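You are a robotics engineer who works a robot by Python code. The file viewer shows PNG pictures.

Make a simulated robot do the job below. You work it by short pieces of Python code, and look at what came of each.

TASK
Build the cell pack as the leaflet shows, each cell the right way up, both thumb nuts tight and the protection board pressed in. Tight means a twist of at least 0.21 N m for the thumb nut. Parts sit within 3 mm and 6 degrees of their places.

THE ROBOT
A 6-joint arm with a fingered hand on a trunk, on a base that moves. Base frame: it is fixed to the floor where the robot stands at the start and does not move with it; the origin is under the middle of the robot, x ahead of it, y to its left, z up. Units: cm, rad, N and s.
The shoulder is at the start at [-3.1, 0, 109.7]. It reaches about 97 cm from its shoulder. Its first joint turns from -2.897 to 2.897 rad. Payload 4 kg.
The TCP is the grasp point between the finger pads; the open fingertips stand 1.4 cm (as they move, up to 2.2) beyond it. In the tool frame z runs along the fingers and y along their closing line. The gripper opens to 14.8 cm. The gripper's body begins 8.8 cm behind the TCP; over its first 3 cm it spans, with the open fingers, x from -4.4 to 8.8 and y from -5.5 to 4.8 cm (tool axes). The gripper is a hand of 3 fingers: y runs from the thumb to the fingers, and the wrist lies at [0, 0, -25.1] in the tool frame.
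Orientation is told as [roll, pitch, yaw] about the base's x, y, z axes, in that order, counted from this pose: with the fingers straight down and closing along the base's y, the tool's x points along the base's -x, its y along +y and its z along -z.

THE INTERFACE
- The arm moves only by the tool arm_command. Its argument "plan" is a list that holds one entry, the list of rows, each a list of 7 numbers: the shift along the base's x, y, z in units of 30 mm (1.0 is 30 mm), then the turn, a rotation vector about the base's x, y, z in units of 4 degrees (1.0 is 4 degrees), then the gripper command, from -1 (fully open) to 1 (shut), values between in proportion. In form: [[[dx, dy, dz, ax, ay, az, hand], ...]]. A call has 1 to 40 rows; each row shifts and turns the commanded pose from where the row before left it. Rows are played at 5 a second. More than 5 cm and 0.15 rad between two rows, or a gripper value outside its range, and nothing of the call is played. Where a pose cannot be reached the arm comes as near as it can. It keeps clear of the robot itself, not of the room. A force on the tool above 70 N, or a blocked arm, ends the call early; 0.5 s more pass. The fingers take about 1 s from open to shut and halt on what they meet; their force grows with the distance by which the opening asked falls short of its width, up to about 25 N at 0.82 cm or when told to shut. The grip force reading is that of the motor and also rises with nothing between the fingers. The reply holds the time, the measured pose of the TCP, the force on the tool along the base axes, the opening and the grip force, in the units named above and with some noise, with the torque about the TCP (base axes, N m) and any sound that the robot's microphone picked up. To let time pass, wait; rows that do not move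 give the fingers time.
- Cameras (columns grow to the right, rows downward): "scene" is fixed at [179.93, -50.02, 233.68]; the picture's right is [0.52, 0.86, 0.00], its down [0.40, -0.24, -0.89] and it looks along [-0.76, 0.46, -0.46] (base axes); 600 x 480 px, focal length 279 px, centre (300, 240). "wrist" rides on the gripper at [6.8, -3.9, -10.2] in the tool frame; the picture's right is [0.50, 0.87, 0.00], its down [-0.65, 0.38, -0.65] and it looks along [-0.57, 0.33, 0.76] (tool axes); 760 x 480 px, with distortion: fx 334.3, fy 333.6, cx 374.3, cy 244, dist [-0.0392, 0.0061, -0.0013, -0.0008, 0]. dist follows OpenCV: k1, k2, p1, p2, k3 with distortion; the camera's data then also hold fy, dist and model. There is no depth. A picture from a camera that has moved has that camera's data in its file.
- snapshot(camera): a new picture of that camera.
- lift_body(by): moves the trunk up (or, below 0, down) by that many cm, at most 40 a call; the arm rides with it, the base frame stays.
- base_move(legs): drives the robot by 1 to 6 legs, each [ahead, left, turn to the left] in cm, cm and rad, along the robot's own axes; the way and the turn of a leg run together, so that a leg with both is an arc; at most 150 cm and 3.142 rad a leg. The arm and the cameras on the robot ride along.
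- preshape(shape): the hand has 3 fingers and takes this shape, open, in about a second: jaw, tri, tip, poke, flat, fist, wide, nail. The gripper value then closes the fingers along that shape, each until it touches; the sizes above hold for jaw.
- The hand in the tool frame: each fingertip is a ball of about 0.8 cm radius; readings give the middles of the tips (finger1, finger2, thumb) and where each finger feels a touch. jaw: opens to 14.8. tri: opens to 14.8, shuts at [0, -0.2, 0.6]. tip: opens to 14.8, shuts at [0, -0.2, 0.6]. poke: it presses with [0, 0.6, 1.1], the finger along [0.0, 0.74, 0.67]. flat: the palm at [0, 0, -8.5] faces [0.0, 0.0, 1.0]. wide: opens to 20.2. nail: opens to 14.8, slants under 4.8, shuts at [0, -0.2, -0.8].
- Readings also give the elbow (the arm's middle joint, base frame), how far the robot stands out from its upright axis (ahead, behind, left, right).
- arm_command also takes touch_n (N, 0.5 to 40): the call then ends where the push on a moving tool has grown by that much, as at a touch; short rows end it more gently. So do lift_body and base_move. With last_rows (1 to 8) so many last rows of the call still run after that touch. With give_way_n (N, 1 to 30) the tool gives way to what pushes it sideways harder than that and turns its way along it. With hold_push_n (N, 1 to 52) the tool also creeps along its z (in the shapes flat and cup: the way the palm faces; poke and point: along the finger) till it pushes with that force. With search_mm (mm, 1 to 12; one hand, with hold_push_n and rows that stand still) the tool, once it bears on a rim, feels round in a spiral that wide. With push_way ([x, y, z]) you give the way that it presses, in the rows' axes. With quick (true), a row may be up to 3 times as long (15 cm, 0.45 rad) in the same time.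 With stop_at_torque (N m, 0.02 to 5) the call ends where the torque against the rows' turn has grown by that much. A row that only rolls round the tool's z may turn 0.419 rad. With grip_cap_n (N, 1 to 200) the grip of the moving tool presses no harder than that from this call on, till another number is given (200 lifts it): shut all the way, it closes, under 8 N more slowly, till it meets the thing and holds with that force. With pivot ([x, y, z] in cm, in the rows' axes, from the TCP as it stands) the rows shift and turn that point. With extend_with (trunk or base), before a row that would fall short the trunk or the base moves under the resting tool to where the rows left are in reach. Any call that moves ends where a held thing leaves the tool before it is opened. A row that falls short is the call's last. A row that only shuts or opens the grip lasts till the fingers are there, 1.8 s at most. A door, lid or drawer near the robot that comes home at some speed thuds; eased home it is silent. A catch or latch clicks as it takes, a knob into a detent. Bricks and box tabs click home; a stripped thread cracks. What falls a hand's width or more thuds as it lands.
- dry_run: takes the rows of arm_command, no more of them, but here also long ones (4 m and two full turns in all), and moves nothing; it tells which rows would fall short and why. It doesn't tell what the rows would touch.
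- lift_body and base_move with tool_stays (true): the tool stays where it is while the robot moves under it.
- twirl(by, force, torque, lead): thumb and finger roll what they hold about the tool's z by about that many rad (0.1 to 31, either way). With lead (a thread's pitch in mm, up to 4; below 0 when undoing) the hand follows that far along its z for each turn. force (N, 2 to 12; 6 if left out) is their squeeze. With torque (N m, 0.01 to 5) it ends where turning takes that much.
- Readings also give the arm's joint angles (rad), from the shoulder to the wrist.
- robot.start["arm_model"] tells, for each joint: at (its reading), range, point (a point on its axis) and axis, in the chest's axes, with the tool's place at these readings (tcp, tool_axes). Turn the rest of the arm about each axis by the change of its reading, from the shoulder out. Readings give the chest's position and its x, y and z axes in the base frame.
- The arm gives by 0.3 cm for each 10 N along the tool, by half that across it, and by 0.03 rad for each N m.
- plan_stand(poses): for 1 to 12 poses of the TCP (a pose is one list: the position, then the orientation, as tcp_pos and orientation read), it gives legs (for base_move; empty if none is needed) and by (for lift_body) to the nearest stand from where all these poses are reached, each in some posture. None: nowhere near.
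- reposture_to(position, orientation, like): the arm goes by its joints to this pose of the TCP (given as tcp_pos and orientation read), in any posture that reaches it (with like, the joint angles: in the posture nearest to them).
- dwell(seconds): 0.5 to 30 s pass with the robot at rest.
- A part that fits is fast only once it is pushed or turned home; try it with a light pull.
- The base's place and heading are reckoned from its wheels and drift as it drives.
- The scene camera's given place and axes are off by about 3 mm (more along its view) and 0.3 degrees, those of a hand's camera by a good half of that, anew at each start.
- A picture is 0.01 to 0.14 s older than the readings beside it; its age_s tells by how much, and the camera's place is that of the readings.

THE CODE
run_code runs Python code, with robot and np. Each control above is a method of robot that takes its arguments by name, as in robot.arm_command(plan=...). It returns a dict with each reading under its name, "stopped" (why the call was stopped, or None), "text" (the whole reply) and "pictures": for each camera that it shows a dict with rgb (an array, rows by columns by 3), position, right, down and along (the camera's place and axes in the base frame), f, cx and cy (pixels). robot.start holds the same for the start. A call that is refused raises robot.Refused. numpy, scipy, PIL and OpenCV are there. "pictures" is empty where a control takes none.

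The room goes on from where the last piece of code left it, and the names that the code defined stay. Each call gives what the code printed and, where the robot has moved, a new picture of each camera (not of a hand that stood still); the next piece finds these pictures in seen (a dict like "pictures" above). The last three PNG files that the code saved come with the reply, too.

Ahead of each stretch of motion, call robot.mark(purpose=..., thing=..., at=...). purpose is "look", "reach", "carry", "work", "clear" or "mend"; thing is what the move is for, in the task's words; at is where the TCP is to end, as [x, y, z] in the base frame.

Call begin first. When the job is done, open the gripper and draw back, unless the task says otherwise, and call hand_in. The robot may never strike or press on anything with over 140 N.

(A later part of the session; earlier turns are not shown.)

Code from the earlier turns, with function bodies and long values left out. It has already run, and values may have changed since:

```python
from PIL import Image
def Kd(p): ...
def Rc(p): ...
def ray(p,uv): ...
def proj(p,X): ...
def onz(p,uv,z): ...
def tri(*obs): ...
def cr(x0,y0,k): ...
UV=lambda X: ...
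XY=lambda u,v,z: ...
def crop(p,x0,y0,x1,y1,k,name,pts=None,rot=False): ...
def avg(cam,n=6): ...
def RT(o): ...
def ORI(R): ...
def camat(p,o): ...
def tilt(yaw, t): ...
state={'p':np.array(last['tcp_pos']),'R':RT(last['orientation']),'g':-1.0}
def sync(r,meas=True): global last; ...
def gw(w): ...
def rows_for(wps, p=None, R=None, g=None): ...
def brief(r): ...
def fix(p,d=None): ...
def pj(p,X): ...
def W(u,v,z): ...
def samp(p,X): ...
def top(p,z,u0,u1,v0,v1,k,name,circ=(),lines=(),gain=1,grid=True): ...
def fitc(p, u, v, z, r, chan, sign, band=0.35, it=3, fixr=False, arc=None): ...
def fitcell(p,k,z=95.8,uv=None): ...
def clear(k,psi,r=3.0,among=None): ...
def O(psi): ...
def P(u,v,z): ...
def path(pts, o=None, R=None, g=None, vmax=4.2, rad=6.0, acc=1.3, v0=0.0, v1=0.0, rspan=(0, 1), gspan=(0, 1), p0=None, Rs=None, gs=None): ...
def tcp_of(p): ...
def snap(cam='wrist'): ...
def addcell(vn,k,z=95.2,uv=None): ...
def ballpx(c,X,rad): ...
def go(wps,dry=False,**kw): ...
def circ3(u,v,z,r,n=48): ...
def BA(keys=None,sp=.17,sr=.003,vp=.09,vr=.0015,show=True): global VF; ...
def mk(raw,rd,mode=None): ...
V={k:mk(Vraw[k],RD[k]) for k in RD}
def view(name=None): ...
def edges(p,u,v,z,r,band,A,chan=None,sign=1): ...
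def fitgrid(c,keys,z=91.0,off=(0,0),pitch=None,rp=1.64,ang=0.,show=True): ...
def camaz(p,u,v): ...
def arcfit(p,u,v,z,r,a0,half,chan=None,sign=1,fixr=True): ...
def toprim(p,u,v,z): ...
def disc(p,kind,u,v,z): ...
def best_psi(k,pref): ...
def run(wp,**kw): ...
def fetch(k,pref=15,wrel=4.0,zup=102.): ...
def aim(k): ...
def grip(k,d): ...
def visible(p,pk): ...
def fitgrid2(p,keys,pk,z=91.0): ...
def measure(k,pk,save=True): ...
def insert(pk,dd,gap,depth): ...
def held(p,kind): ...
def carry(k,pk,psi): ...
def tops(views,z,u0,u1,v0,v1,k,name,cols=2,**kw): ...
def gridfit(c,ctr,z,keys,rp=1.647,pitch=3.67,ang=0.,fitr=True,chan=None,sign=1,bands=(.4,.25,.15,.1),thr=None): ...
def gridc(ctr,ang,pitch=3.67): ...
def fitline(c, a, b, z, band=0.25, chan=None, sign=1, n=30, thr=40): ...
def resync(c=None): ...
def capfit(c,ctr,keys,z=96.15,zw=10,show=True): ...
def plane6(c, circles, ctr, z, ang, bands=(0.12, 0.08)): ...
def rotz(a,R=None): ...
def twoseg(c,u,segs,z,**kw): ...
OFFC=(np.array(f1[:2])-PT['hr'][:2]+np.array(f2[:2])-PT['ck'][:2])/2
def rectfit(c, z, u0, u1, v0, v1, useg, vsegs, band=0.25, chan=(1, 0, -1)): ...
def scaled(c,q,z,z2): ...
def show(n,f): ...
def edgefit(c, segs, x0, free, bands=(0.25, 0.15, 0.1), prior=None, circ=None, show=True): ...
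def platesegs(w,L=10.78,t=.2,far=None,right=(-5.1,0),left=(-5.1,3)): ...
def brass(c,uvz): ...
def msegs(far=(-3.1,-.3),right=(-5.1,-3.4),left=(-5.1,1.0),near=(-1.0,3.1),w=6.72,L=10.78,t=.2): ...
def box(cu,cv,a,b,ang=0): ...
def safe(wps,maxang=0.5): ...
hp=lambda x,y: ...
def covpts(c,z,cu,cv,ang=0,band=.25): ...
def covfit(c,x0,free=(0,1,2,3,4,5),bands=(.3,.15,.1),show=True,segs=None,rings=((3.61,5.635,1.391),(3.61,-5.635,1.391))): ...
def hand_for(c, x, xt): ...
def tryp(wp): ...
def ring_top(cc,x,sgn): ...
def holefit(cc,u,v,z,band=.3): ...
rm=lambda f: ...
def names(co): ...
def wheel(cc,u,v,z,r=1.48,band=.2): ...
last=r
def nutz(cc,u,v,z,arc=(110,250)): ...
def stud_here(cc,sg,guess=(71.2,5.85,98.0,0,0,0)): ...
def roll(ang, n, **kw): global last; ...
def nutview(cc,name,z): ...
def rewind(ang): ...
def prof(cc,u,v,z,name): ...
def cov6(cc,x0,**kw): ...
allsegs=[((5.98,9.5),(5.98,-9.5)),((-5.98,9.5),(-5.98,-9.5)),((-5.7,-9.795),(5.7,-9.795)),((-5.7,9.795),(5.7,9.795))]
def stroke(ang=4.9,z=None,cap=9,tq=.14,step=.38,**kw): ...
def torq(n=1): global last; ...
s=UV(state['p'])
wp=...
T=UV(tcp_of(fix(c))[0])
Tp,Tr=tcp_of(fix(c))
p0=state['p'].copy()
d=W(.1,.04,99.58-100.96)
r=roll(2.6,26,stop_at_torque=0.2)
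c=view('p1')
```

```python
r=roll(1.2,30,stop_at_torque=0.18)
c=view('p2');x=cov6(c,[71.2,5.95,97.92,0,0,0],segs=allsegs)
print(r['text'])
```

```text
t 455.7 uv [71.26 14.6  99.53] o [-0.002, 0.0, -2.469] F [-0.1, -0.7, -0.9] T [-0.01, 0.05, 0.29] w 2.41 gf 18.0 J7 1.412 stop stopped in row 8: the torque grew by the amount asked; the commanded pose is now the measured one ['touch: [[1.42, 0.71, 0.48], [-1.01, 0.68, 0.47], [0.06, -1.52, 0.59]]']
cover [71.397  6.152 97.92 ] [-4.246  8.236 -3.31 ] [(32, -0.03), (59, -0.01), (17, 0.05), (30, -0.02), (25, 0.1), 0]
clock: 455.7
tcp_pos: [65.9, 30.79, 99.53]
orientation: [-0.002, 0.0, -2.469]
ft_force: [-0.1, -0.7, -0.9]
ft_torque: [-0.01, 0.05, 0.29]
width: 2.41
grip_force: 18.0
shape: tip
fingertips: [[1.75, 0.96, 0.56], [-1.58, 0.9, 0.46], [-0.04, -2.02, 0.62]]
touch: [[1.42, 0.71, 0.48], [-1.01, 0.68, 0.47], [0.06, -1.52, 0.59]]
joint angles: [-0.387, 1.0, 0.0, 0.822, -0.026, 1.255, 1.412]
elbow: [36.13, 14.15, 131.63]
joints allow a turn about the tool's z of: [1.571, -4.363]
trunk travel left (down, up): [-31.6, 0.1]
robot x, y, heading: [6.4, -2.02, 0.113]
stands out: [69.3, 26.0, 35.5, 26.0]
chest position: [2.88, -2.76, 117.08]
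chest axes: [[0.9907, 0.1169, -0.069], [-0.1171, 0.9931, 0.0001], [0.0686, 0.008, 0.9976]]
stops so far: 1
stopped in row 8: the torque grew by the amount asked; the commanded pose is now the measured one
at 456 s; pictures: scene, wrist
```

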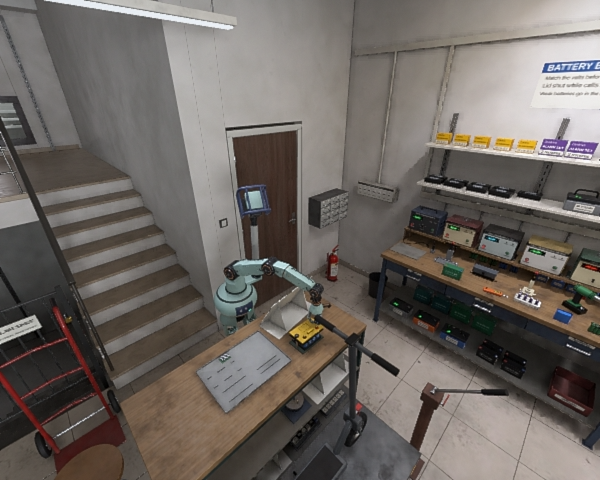

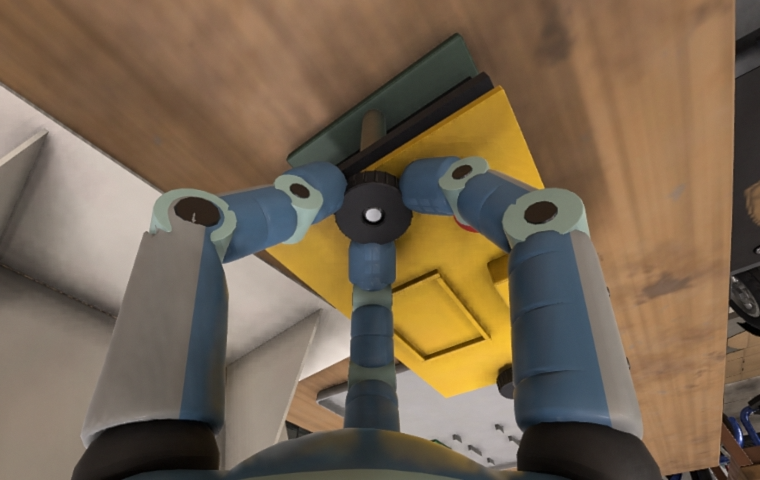

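```python
r=roll(0.04,2)
out=[]
for k,cc in V.items():
    if 'dist' not in cc: continue
    p=fix(cc);X=W(46,-40.5,90);Y=(X-p['position'])@Rc(p).T;q=pj(p,X)
    if Y[2]>0 and abs(Y[0]/Y[2])<1.2 and abs(Y[1]/Y[2])<.8 and 10<q[0]<750 and 10<q[1]<470 and np.linalg.norm(Y)<36:
        out.append((k,round(float(np.linalg.norm(Y)),1),tuple(np.round(q).astype(int).tolist()),tuple(np.round(UV(p['position']),0).tolist())))
print(out)
```

```text
t 456.4 uv [71.26 14.61 99.53] o [-0.003, -0.001, -2.512] F [-0.8, -2.1, 0.4] T [-0.02, 0.02, 0.35] w 2.41 gf 18.4 J7 1.452 stop None ['touch: [[1.36, 0.77, 0.54], [-1.23, 0.76, 0.58], [0.1, -1.54, 0.58]]']
[('a_R5', 22.5, (484, 216), (41.0, -54.0, 107.0)), ('a_R6', 27.0, (547, 260), (40.0, -60.0, 107.0)), ('a_B4', 18.1, (248, 14), (41.0, -38.0, 107.0)), ('k0', 18.9, (69, 72), (55.0, -32.0, 104.0)), ('k1', 17.0, (22, 92), (55.0, -32.0, 102.0)), ('n0', 27.1, (397, 372), (56.0, -19.0, 103.0)), ('n1', 26.2, (396, 405), (57.0, -19.0, 100.0))]
at 456 s; pictures: scene, wrist
```

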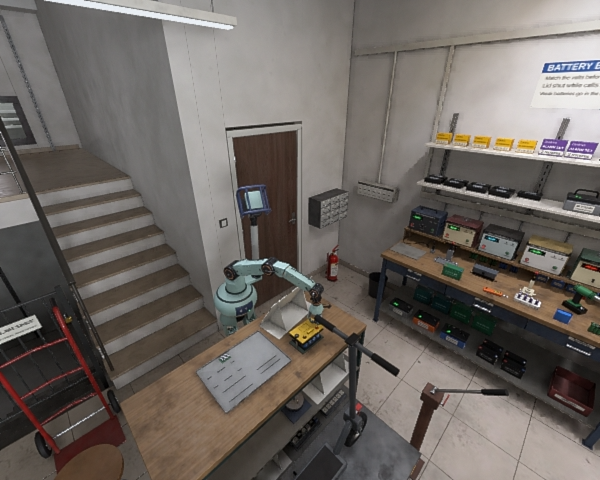

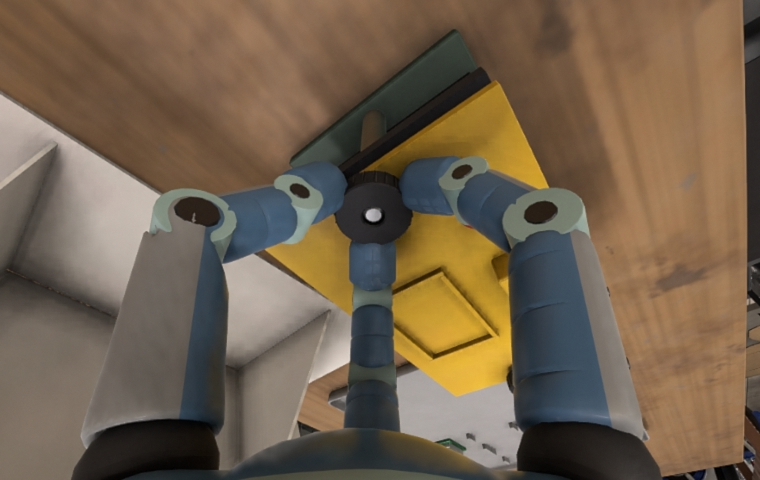

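```python
def tile(lst,name,k=4):
    ims=[]
    for key,(x0,y0,x1,y1) in lst:
        a=V[key]['rgb'][y0:y1,x0:x1];a=np.array(Image.fromarray(a).resize(((x1-x0)*k,(y1-y0)*k),Image.BICUBIC));ims.append(a)
    H=max(a.shape[0] for a in ims);Image.fromarray(np.concatenate([np.pad(a,((0,H-a.shape[0]),(0,4),(0,0))) for a in ims],1)).save(name)
tile([('k0',(0,0,170,170)),('k1',(0,0,140,190))],'a.png',5)
tile([('a_R5',(420,150,560,290)),('a_R6',(480,190,620,330))],'b.png',5)
tile([('a_B4',(170,0,330,110)),('n0',(370,310,460,410))],'c.png',6)
```

```text
at 456 s; pictures: a.png, b.png, c.png
```

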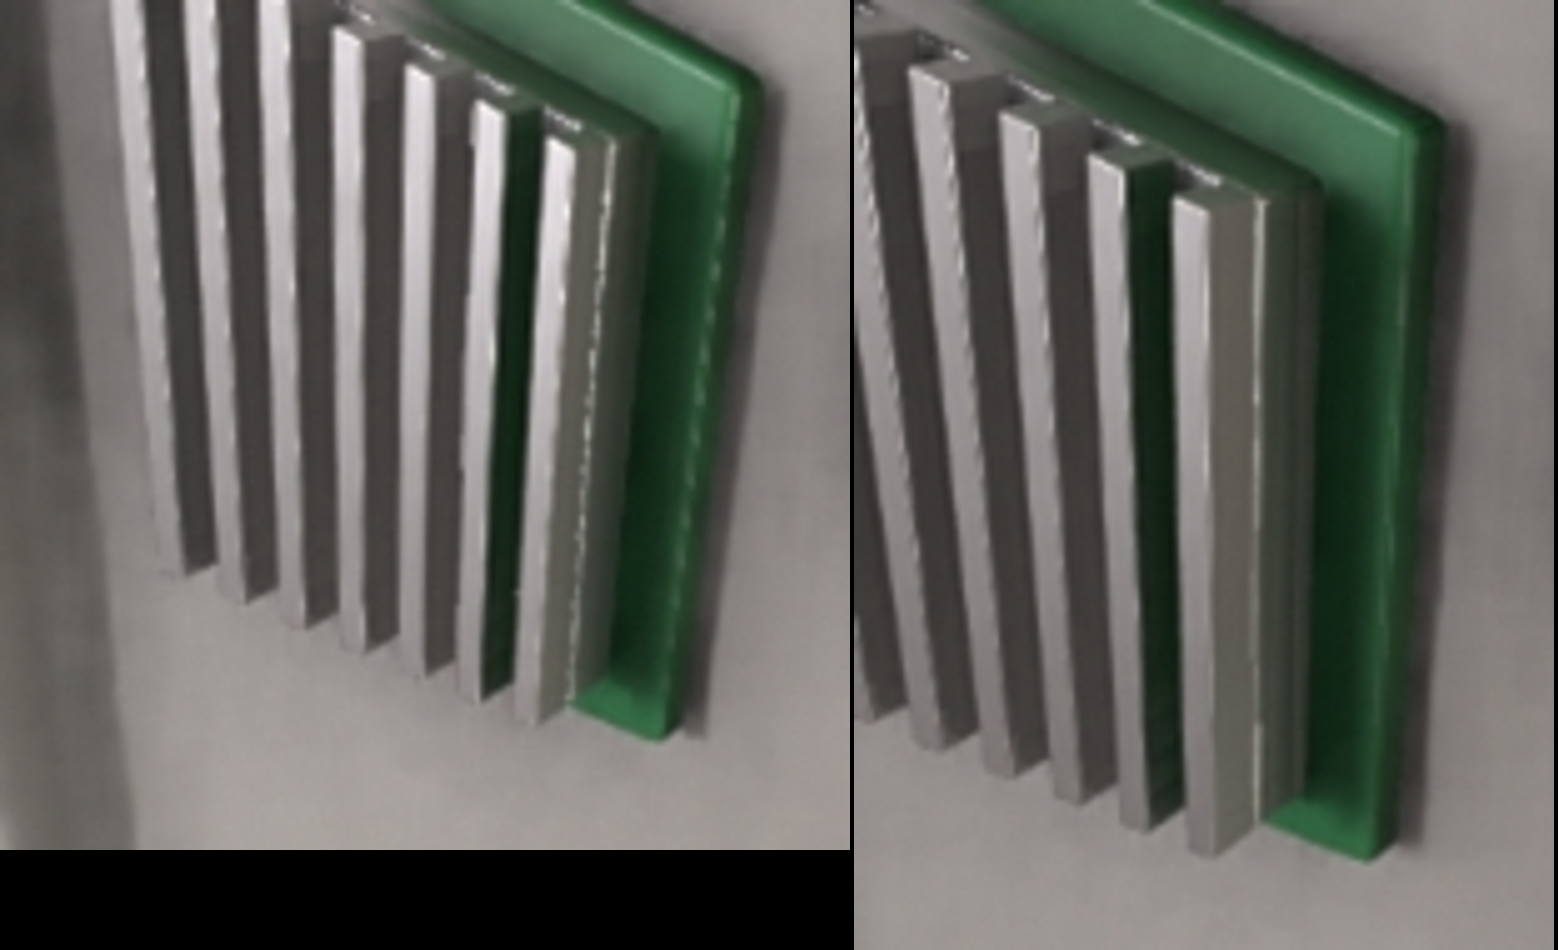

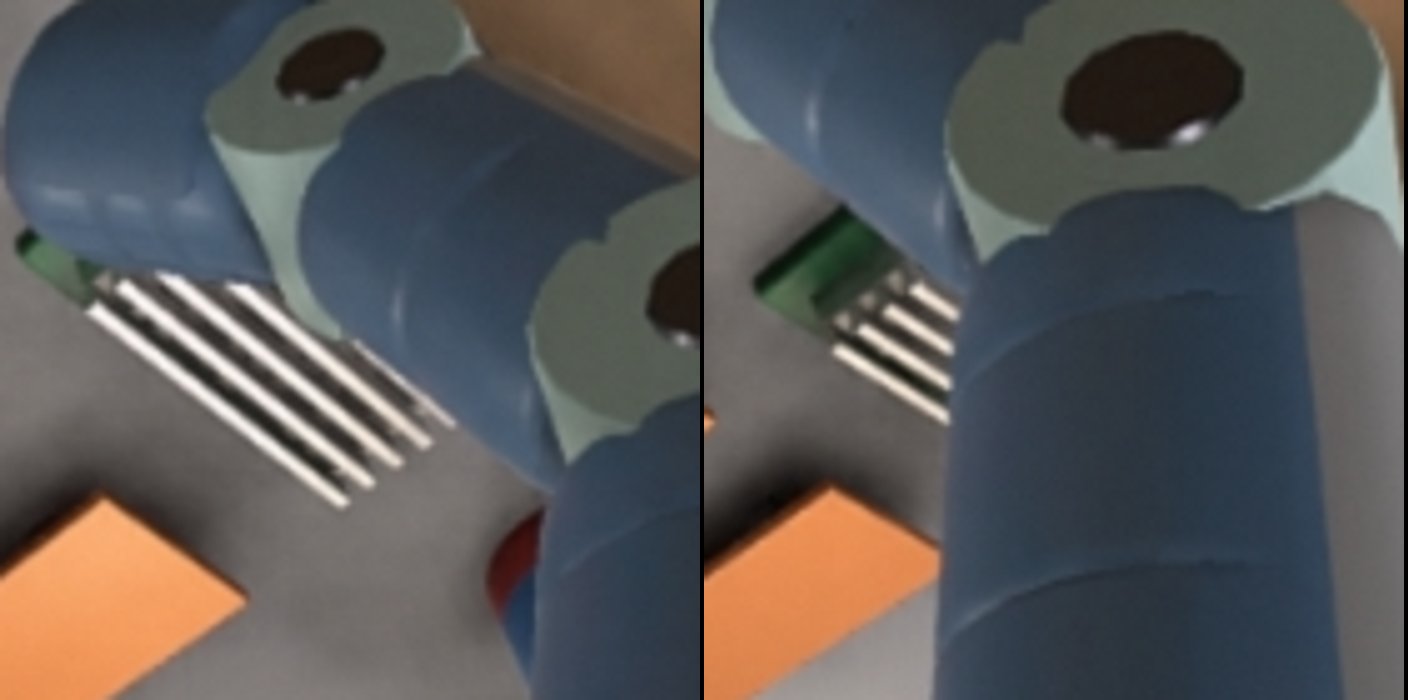

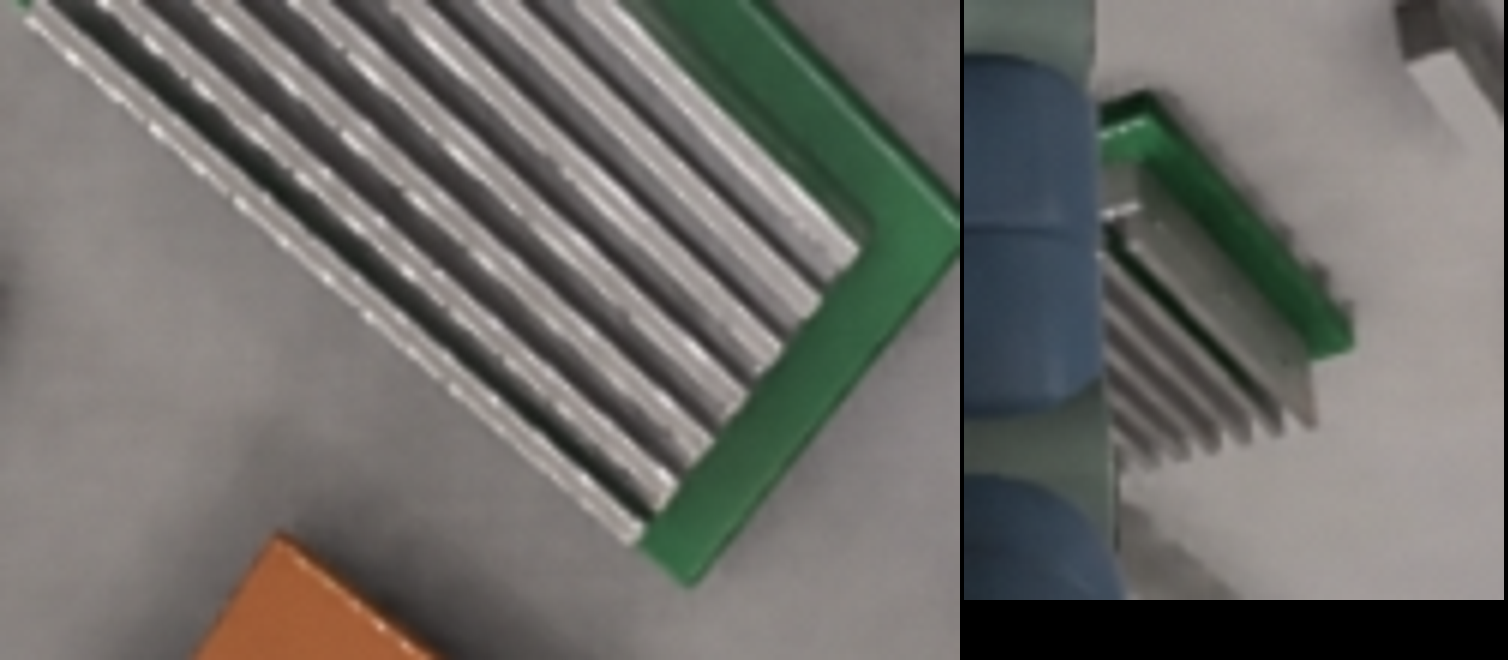

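```python
def px(k,x,y):
    o={'k0':(0,0,5,0),'k1':(0,0,5,854),'a_B4':(170,0,6,0),'n0':(370,310,6,964)}[k]
    cc=dict(fix(V[k]))
    if k=='a_B4': cc['position']=cc['position']+W(OFFC[0],OFFC[1],0)
    return cc,np.array([o[0]+(x-o[3]+.5)/o[2]-.5,o[1]+(y+.5)/o[2]-.5])
for nm_,ob in dict(pcbFL=[('k0',738,85),('k1',1415,130),('a_B4',690,585),('n0',1148,120)],pcbFR=[('k0',662,742),('k1',1370,860),('n0',1353,347)],finFL=[('k0',573,150),('k1',1210,207),('a_B4',636,547),('n0',1133,237)],finFR=[('k0',537,727),('k1',1212,857),('n0',1312,428)]).items():
    X,e=tri(*[px(*o) for o in ob]);print(nm_,UV(X),e)
for z in (88.9,89.0,90.3,90.5): print(z,UV(onz(*px('a_B4',860,248),z)),UV(onz(*px('a_B4',965,230),z)))
tops([V['c0'],V['c1']],89.71+.3,63,70.5,-29.5,-20.5,80,'a.png',cols=2)
tops([V['k0'],V['k1']],90.4,42,50,-45,-35.5,70,'b.png',cols=2)
crop(V['c1'],150,0,350,200,6,'c.png')
```

```text
pcbFL [ 48.006 -37.408  88.775] [0.96, 1.17, 1.78, 1.33]
pcbFR [ 47.827 -43.958  88.48 ] [0.67, 1.16, 0.18]
finFL [ 47.533 -37.935  89.986] [2.2, 1.33, 2.85, 2.52]
finFR [ 47.338 -43.364  89.781] [1.2, 0.72, 0.27]
88.9 [ 44.941 -38.012  88.9  ] [ 44.257 -37.497  88.9  ]
89.0 [ 44.918 -38.011  89.   ] [ 44.238 -37.5    89.   ]
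90.3 [ 44.622 -38.01   90.3  ] [ 43.991 -37.535  90.3  ]
90.5 [ 44.577 -38.01   90.5  ] [ 43.953 -37.541  90.5  ]
at 456 s; pictures: a.png, b.png, c.png
```

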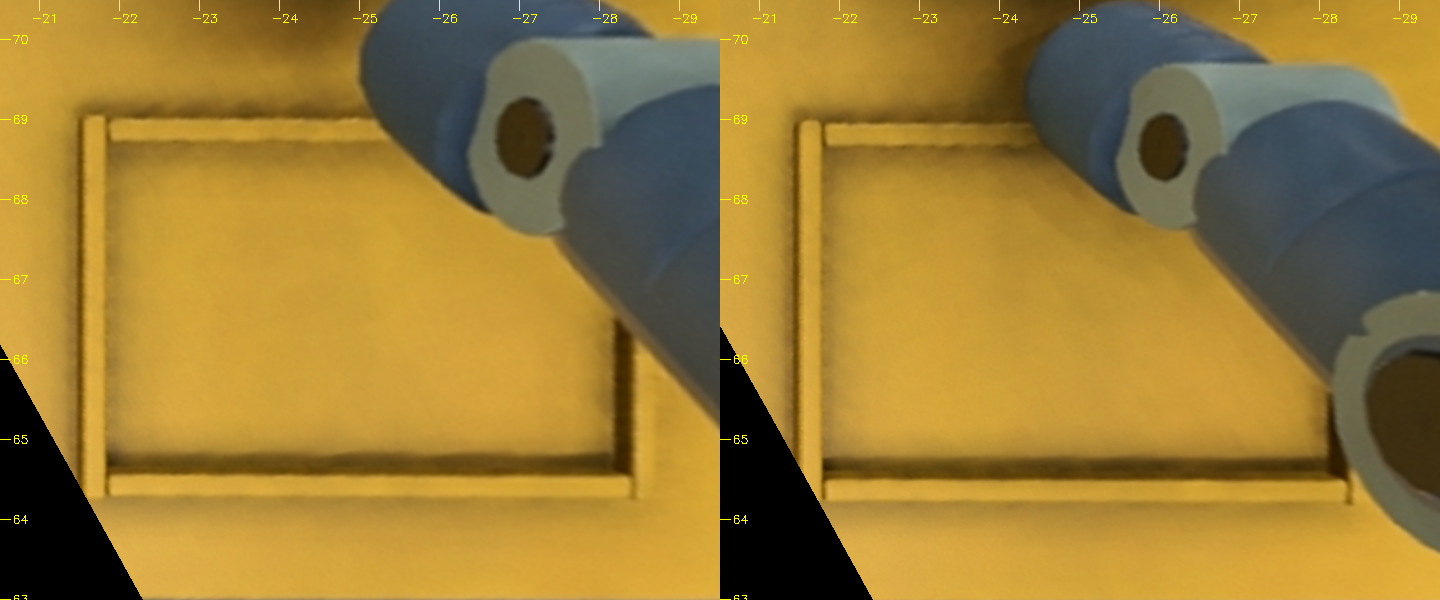

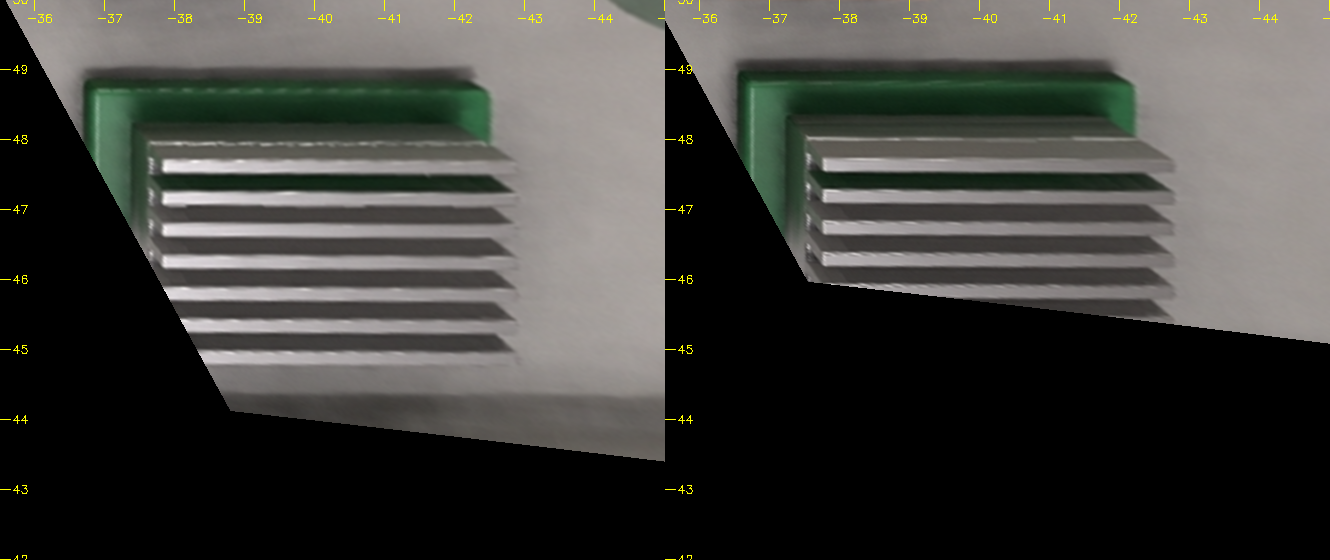

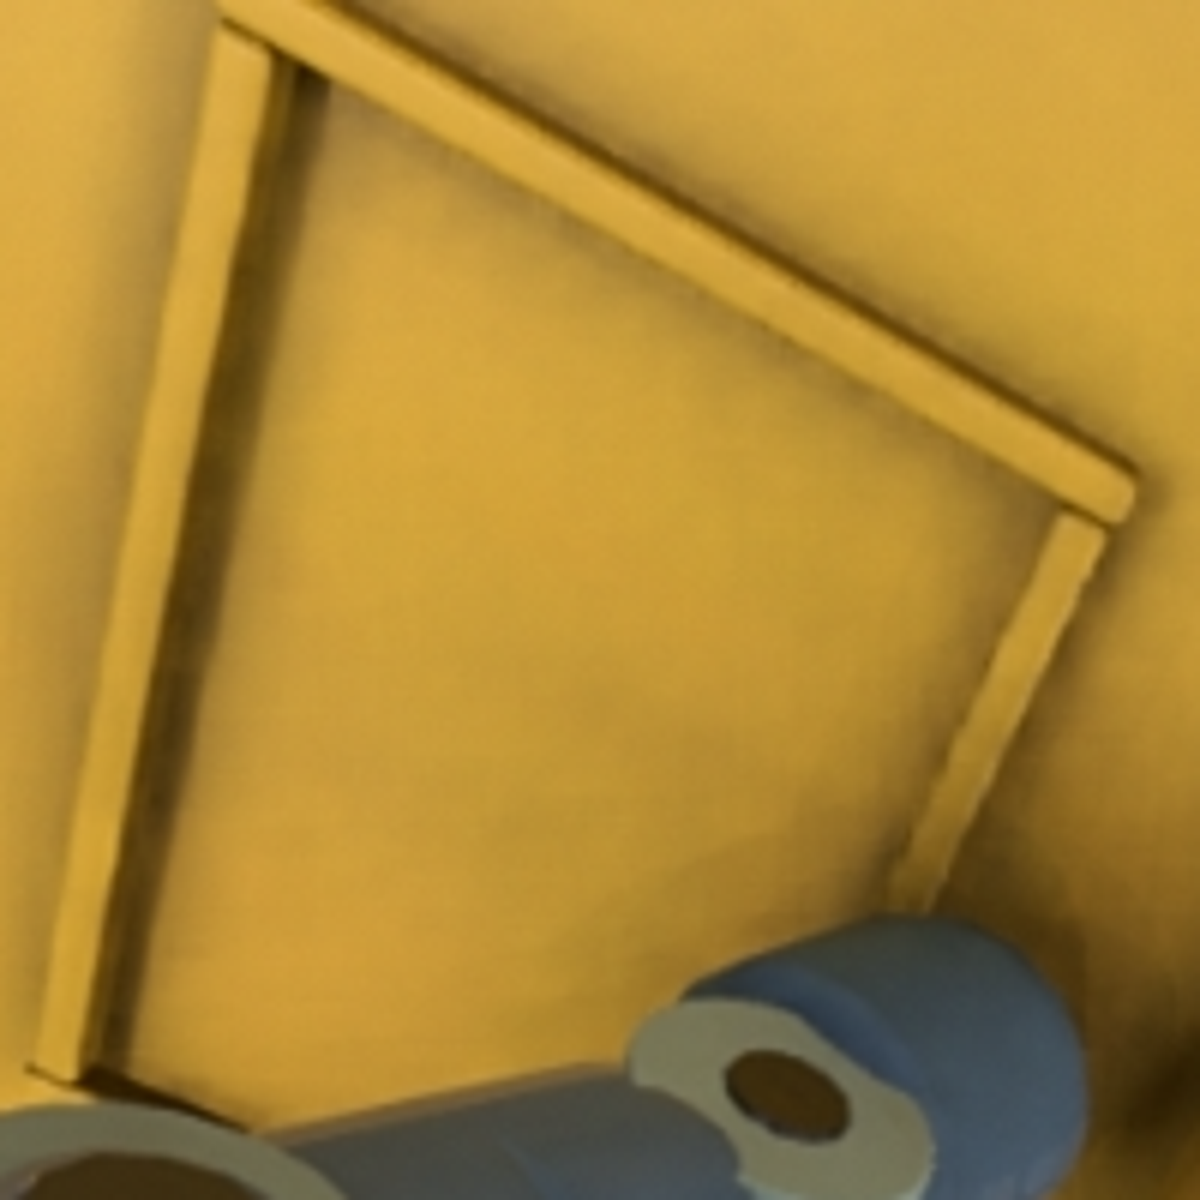

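```python
robot.mark(purpose='clear',thing='first thumb nut',at=list(P(71.3,14.4,101.5)))
s=UV(state['p'])
r=go(safe([dict(g=gw(4.4)),dict(p=P(s[0],s[1],100.4),R=RT([0,0,last['orientation'][2]]))]))
robot.mark(purpose='reach',thing='protection board',at=list(P(46.15,-39.85,90.35)))
wp=path([P(71.2,14.2,102.6),P(66,-15,102.6),P(46.15,-39.85,97),P(46.15,-39.85,92.7)],o=O(-180),vmax=4.4,rad=4.0,acc=1.2,rspan=(.08,.7))
for w in wp: print(np.round(UV(w['p']),1),end=' ')
r=run(safe(wp))
c=view('b0');T=UV(tcp_of(fix(c))[0]);print(T,c['tips'])
top(c,90.0,42,50,-45,-35.5,90,'a.png')
top(c,88.75,42,50,-45,-35.5,90,'b.png')
```

```text
t 458.0 tcp [65.96, 30.78, 100.45] uv [ 71.314  14.576 100.45 ] o [-0.002, 0.001, -2.519] F [-0.1, 0.0, -0.3] T [0.01, -0.02, -0.02] w 4.42 gf 0.1 stop None
  tips [[2.65, 1.58, 0.56], [-2.67, 1.47, 0.61], [-0.04, -2.98, 0.61]] q [-0.389, 0.995, 0.0, 0.806, -0.024, 1.274, 1.463] {}
  err [ 0.056 -0.024  0.05 ]
[ 71.2  14.3 101.1] [ 70.9  12.8 102.3] [ 70.4   9.8 102.6] [ 69.7   5.6 102.6] [ 68.9   1.4 102.6] [ 68.2  -2.7 102.6] [ 67.4  -6.9 102.6] [ 66.7 -11.  102.6] [ 65.4 -15.  102.4] [ 63.2 -18.5 101.8] [ 60.6 -21.8 101.1] [ 58.  -25.  100.3] [ 55.4 -28.3  99.6] [ 52.8 -31.5  98.9] [ 50.2 -34.8  98.1] [ 47.7 -37.9  97.3] [ 46.4 -39.5  95.2] [ 46.2 -39.8  93.4] [ 46.2 -39.8  92.7] t 462.2 tcp [54.3, -28.36, 92.62] uv [ 46.204 -40.224  92.62 ] o [0.004, 0.0, -2.92] F [0.8, 0.5, 0.9] T [-0.02, 0.01, 0.01] w 4.39 gf 0.0 stop None
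  tips [[2.65, 1.58, 0.56], [-2.67, 1.47, 0.61], [-0.04, -2.98, 0.61]] q [0.609, 0.723, 0.0, 1.63, 0.054, 0.731, 0.819] {}
  err [ 0.054 -0.374 -0.08 ]
[ 46.159 -40.22   92.67 ] [[ 2.65  1.58  0.56]
 [-2.67  1.47  0.61]
 [-0.04 -2.98  0.61]]
at 462 s; pictures: scene, wrist, a.png, b.png
```

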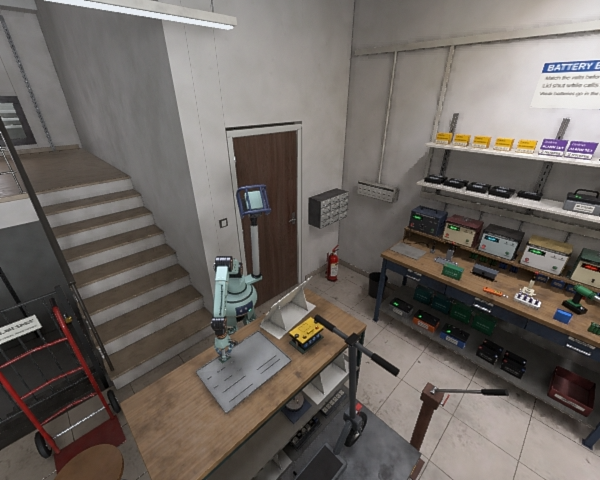

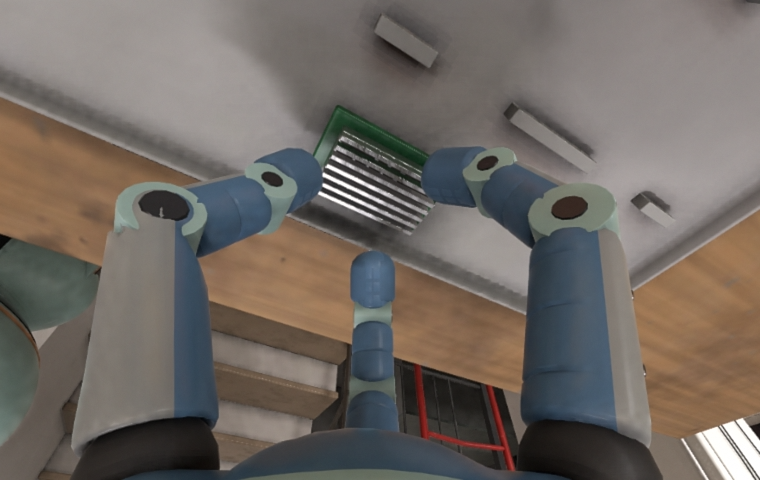

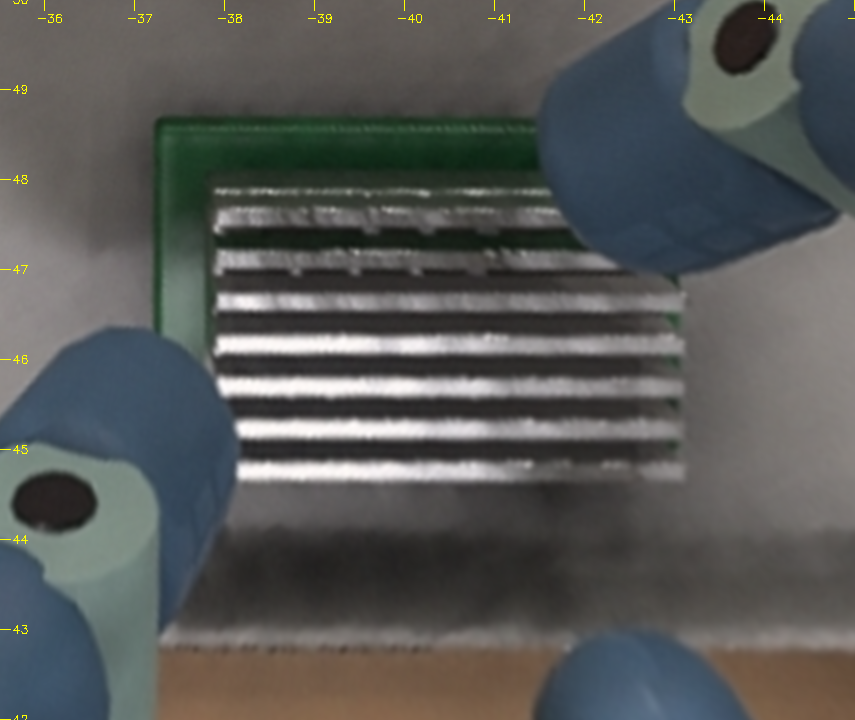

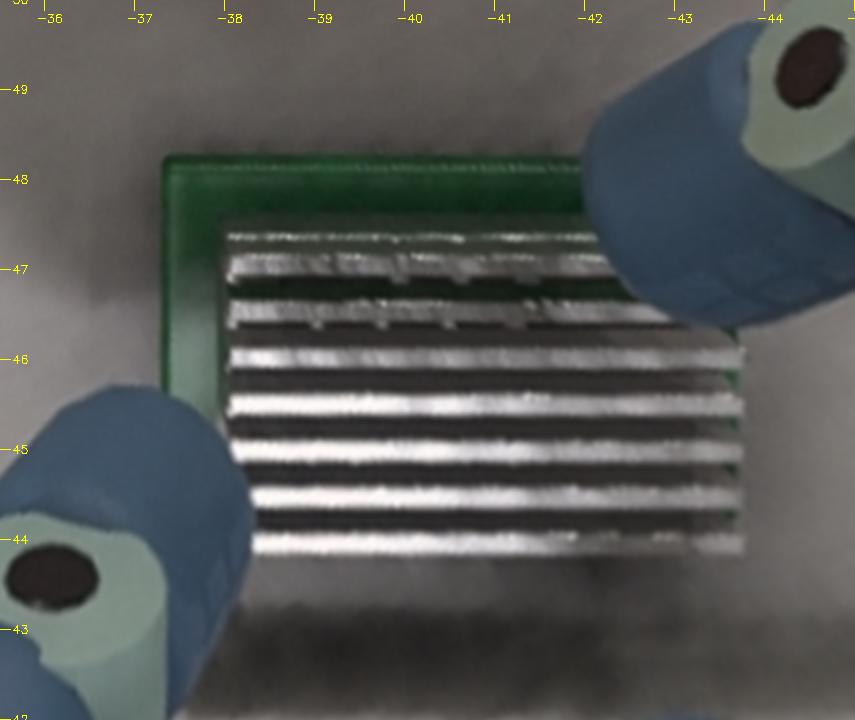

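```python
p0=state['p'].copy();d=W(46.08-T[0],-39.92-T[1],90.3-T[2])
r=run(safe([dict(p=p0+d*np.array([.9,.9,.25])),dict(p=p0+d*np.array([1,1,.6])),dict(p=p0+d*np.array([1,1,.85])),dict(p=p0+d)]),touch_n=2)
if r['stopped']: sync(r)
else:
    r=go([dict(g=1),dict(n=4)],grip_cap_n=16)
c=view('b1');T=UV(tcp_of(fix(c))[0]);print(T,c['tips'])
top(c,90.0,42,50,-45,-35.5,90,'a.png')
```

```text
t 463.6 tcp [53.97, -28.01, 90.31] uv [ 45.965 -39.807  90.31 ] o [0.005, 0.0, -2.92] F [0.3, -0.6, 0.7] T [-0.03, 0.02, 0.01] w 4.36 gf 0.1 stop None
  tips [[2.65, 1.58, 0.56], [-2.54, 1.56, 0.61], [-0.04, -2.98, 0.61]] q [0.602, 0.756, 0.0, 1.648, 0.056, 0.679, 0.822] {'touch': [None, [-3.44, 1.75, 0.86], None]}
  err [-0.107 -0.257 -0.02 ]
t 465.3 tcp [53.95, -28.01, 90.28] uv [ 45.945 -39.802  90.28 ] o [0.005, 0.0, -2.92] F [0.3, 0.2, 0.4] T [0.02, -0.01, -0.03] w 3.42 gf 10.8 stop None
  tips [[2.01, 1.03, 0.49], [-2.03, 1.02, 0.51], [-0.05, -1.95, 0.38]] q [0.602, 0.756, 0.0, 1.648, 0.056, 0.679, 0.82] {'touch': [[1.51, 0.98, 0.49], [-1.52, 1.1, 0.47], [-0.06, -1.45, 0.36]]}
  err [-0.126 -0.252 -0.05 ]
[ 45.94  -39.728  90.291] [[ 2.01  1.03  0.49]
 [-2.03  1.02  0.51]
 [-0.05 -1.95  0.38]]
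at 465 s; pictures: scene, wrist, a.png
```

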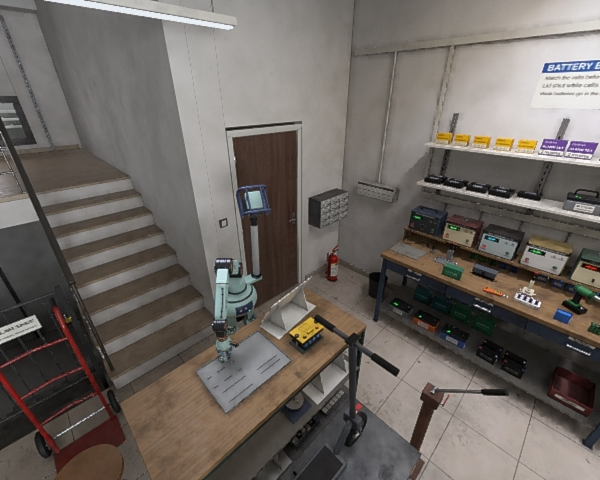

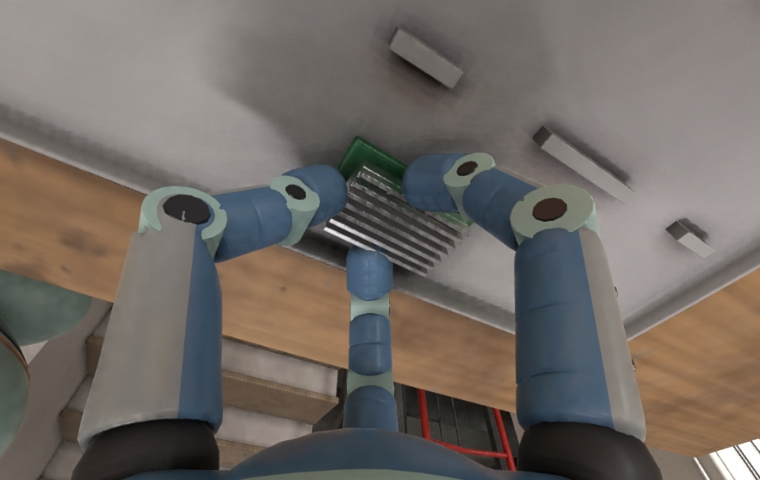

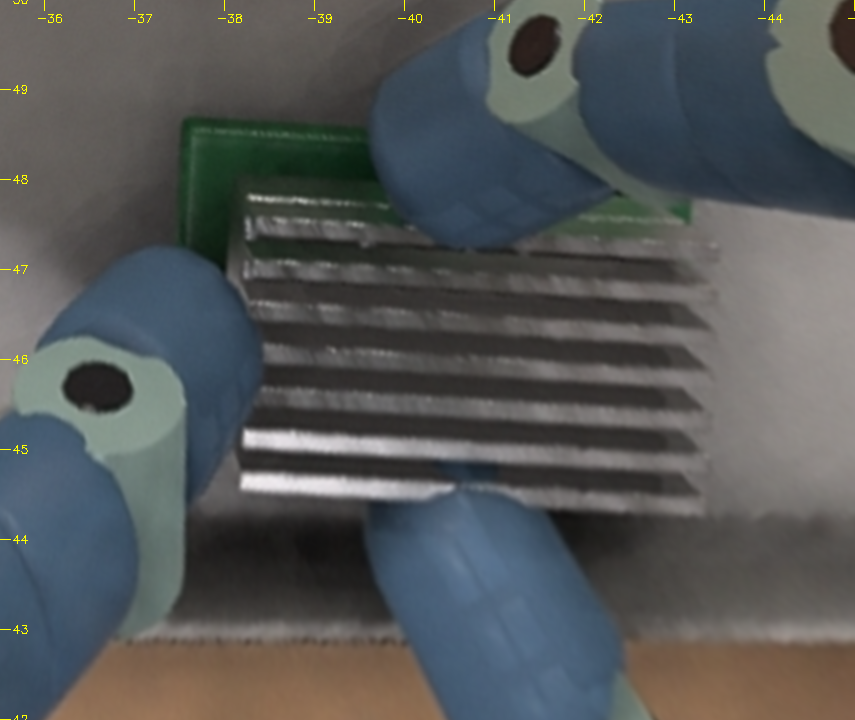

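```python
GR=(1,-1,1)
b0=V['b0']
print('near fin',fitline(b0,(44.65,-38.5),(44.65,-42),90.0,band=.15))
print('pcb far bot',fitline(b0,(48.17,-37.6),(48.17,-41.5),88.45,band=.15,chan=(1,0,1),sign=1))
print('pcb left bot',fitline(b0,(46,-37.36),(48,-37.36),88.45,band=.15,chan=(1,0,1),sign=1))
for k in ('k0','k1'):
    print(k,'far bot',fitline(V[k],(48.05,-37.8),(48.05,-43.2),88.45,band=.2,chan=(1,0,1),sign=1))
top(b0,88.45,45,49,-42,-36.5,200,'a.png',gain=1.5)
top(V['b1'],88.45,45,49,-45,-36.5,130,'b.png',gain=1.5)
```

```text
near fin (array([ 44.663, -40.25 ]), np.float64(-0.006227059037120249), 30, 0.0036327907496368998)
pcb far bot (array([ 48.181, -39.55 ]), np.float64(-0.00474795321400216), 30, 0.0024865898572047395)
pcb left bot (array([ 47.   , -37.308]), np.float64(-0.0029558128629260157), 30, 0.001876829916158746)
k0 far bot (array([ 48.205, -40.5  ]), np.float64(-0.0031611995384828342), 30, 0.0031044690175238976)
k1 far bot (array([ 48.179, -40.5  ]), np.float64(-0.004522459787645811), 30, 0.005700754140700551)
at 465 s; pictures: a.png, b.png
```

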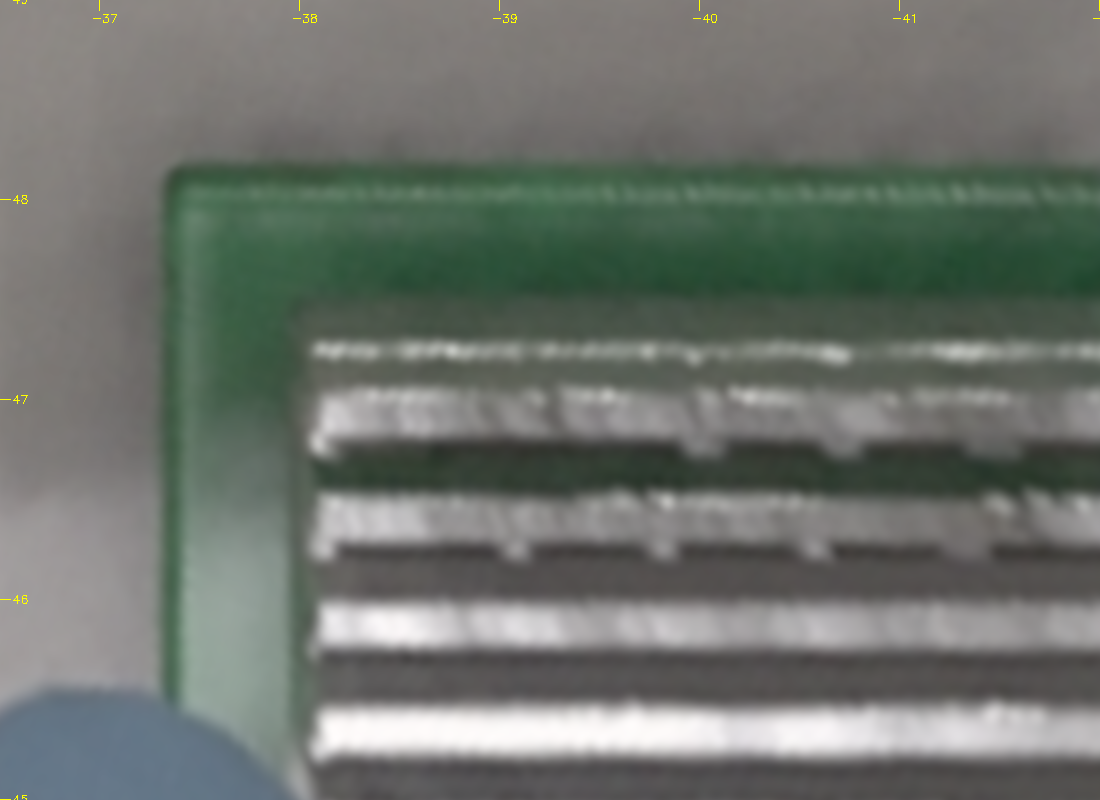

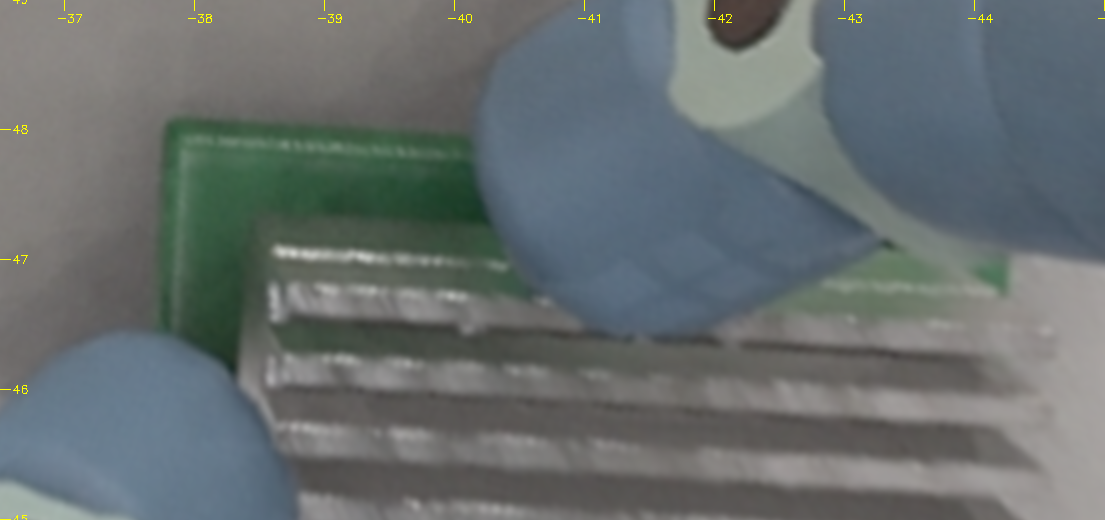

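```python
bsegs=[((-1.5,2.45,0),(-1.5,0.7,0),None,1),((-1.5,-1.2,0),(-1.5,-2.4,0),None,1),((2.01,3.0,-1.55),(2.01,1.0,-1.55),(1,0,1),1),((.6,3.2,-1.55),(1.85,3.2,-1.55),(1,0,1),1)]
def bfit(cc,x0,free=(0,1,5),bands=(.15,.1,.08),**kw): return edgefit(cc,bsegs,x0,list(free),bands=bands,**kw)
xb0=bfit(b0,[46.165,-40.51,90,0,0,-.005]);xb1=bfit(V['b1'],[45.95,-40.85,90,0,0,-.055])
xb1f=bfit(V['b1'],xb1,free=(0,1,2,5))
c=V['b1'];print('in hand',xb1[:3]-T)
robot.mark(purpose='carry',thing='protection board',at=list(P(69.05,7.0,99.85)))
pc,Rc_,pn=hand_for(c,xb1,np.array([69.2,5.92,100.75,0,0,-.006]));e=UV(pn);print(e,ORI(Rc_))
s=UV(state['p'])
wp=path([P(s[0]+.15,s[1],94.5),P(66,-15,103),P(e[0],e[1],103.2),pn],R=Rc_,vmax=4.2,rad=3.0,acc=1.1,rspan=(.15,.8))
for w in wp: print(np.round(UV(w['p']),1),end=' ')
r=run(safe(wp))
Tb=T.copy();c=view('b2');T=UV(tcp_of(fix(c))[0]);print(T,c['tips'])
xb2=bfit(c,[69.2+T[0]-e[0],5.92+T[1]-e[1],100.75+T[2]-e[2],0,0,-.006],bands=(.22,.12,.08))
xcv=cov6(c,[71.4,5.92,97.95,0,0,0],segs=allsegs)
top(c,98.25,65,73.5,1,11,100,'a.png',gain=1.2)
```

```text
pose [ 46.166 -40.505  90.   ] [ 0.     0.    -3.466] | px [(8, 0.07), (6, 0.02), (10, -0.03), (6, -0.03)]
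pose [ 45.908 -40.842  90.   ] [  0.      0.    -58.173] | px [(8, 0.07), (6, -0.01), (10, -0.06), (6, -0.06)]
pose [ 45.919 -40.842  90.016] [  0.      0.    -56.875] | px [(8, 0.0), (6, -0.01), (10, -0.02), (6, -0.06)]
in hand [-0.033 -1.114 -0.291]
[ 69.175   7.034 101.041] [ 0.     0.    -2.854]
[ 46.1 -39.5  91.1] [ 46.3 -39.4  92.9] [ 47.5 -38.   95. ] [ 49.9 -35.   96.1] [ 52.4 -31.9  97.1] [ 54.8 -28.9  98.2] [ 57.3 -25.8  99.3] [ 59.8 -22.7 100.3] [ 62.3 -19.6 101.4] [ 64.7 -16.5 102.4] [ 66.3 -12.8 103. ] [ 66.9  -8.8 103.1] [ 67.5  -4.7 103.1] [ 68.1  -0.7 103.1] [ 68.6   3.1 103.2] [ 69.    5.9 102.9] [ 69.2   7.  101.7] [ 69.2   7.  101. ] t 469.4 tcp [65.51, 22.83, 100.85] uv [ 69.025   6.949 100.85 ] o [0.004, -0.002, -2.864] F [-0.8, 0.2, 0.3] T [0.03, 0.01, 0.0] w 3.42 gf 11.5 stop None
  tips [[2.01, 1.03, 0.49], [-2.03, 1.02, 0.51], [-0.05, -1.95, 0.38]] q [-0.286, 0.846, 0.0, 1.08, -0.026, 1.148, 1.707] {'touch': [[1.51, 0.99, 0.51], [-1.47, 0.98, 0.55], [-0.01, -1.33, 0.39]]}
  err [-0.149 -0.086 -0.191]
[ 69.023   6.992 100.918] [[ 2.01  1.03  0.49]
 [-2.03  1.02  0.51]
 [-0.05 -1.95  0.38]]
pose [ 68.867   5.832 100.626] [ 0.     0.    -3.163] | px [(7, -1.27), (6, 0.06), (10, 0.14), (6, -0.01)]
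cover [71.301  5.981 97.917] [ 1.308  1.498 -6.657] [(42, 0.08), (64, 0.05), (26, -0.07), (18, -0.01), (12, -0.86), (36, -0.07)]
at 469 s; pictures: scene, wrist, a.png
```

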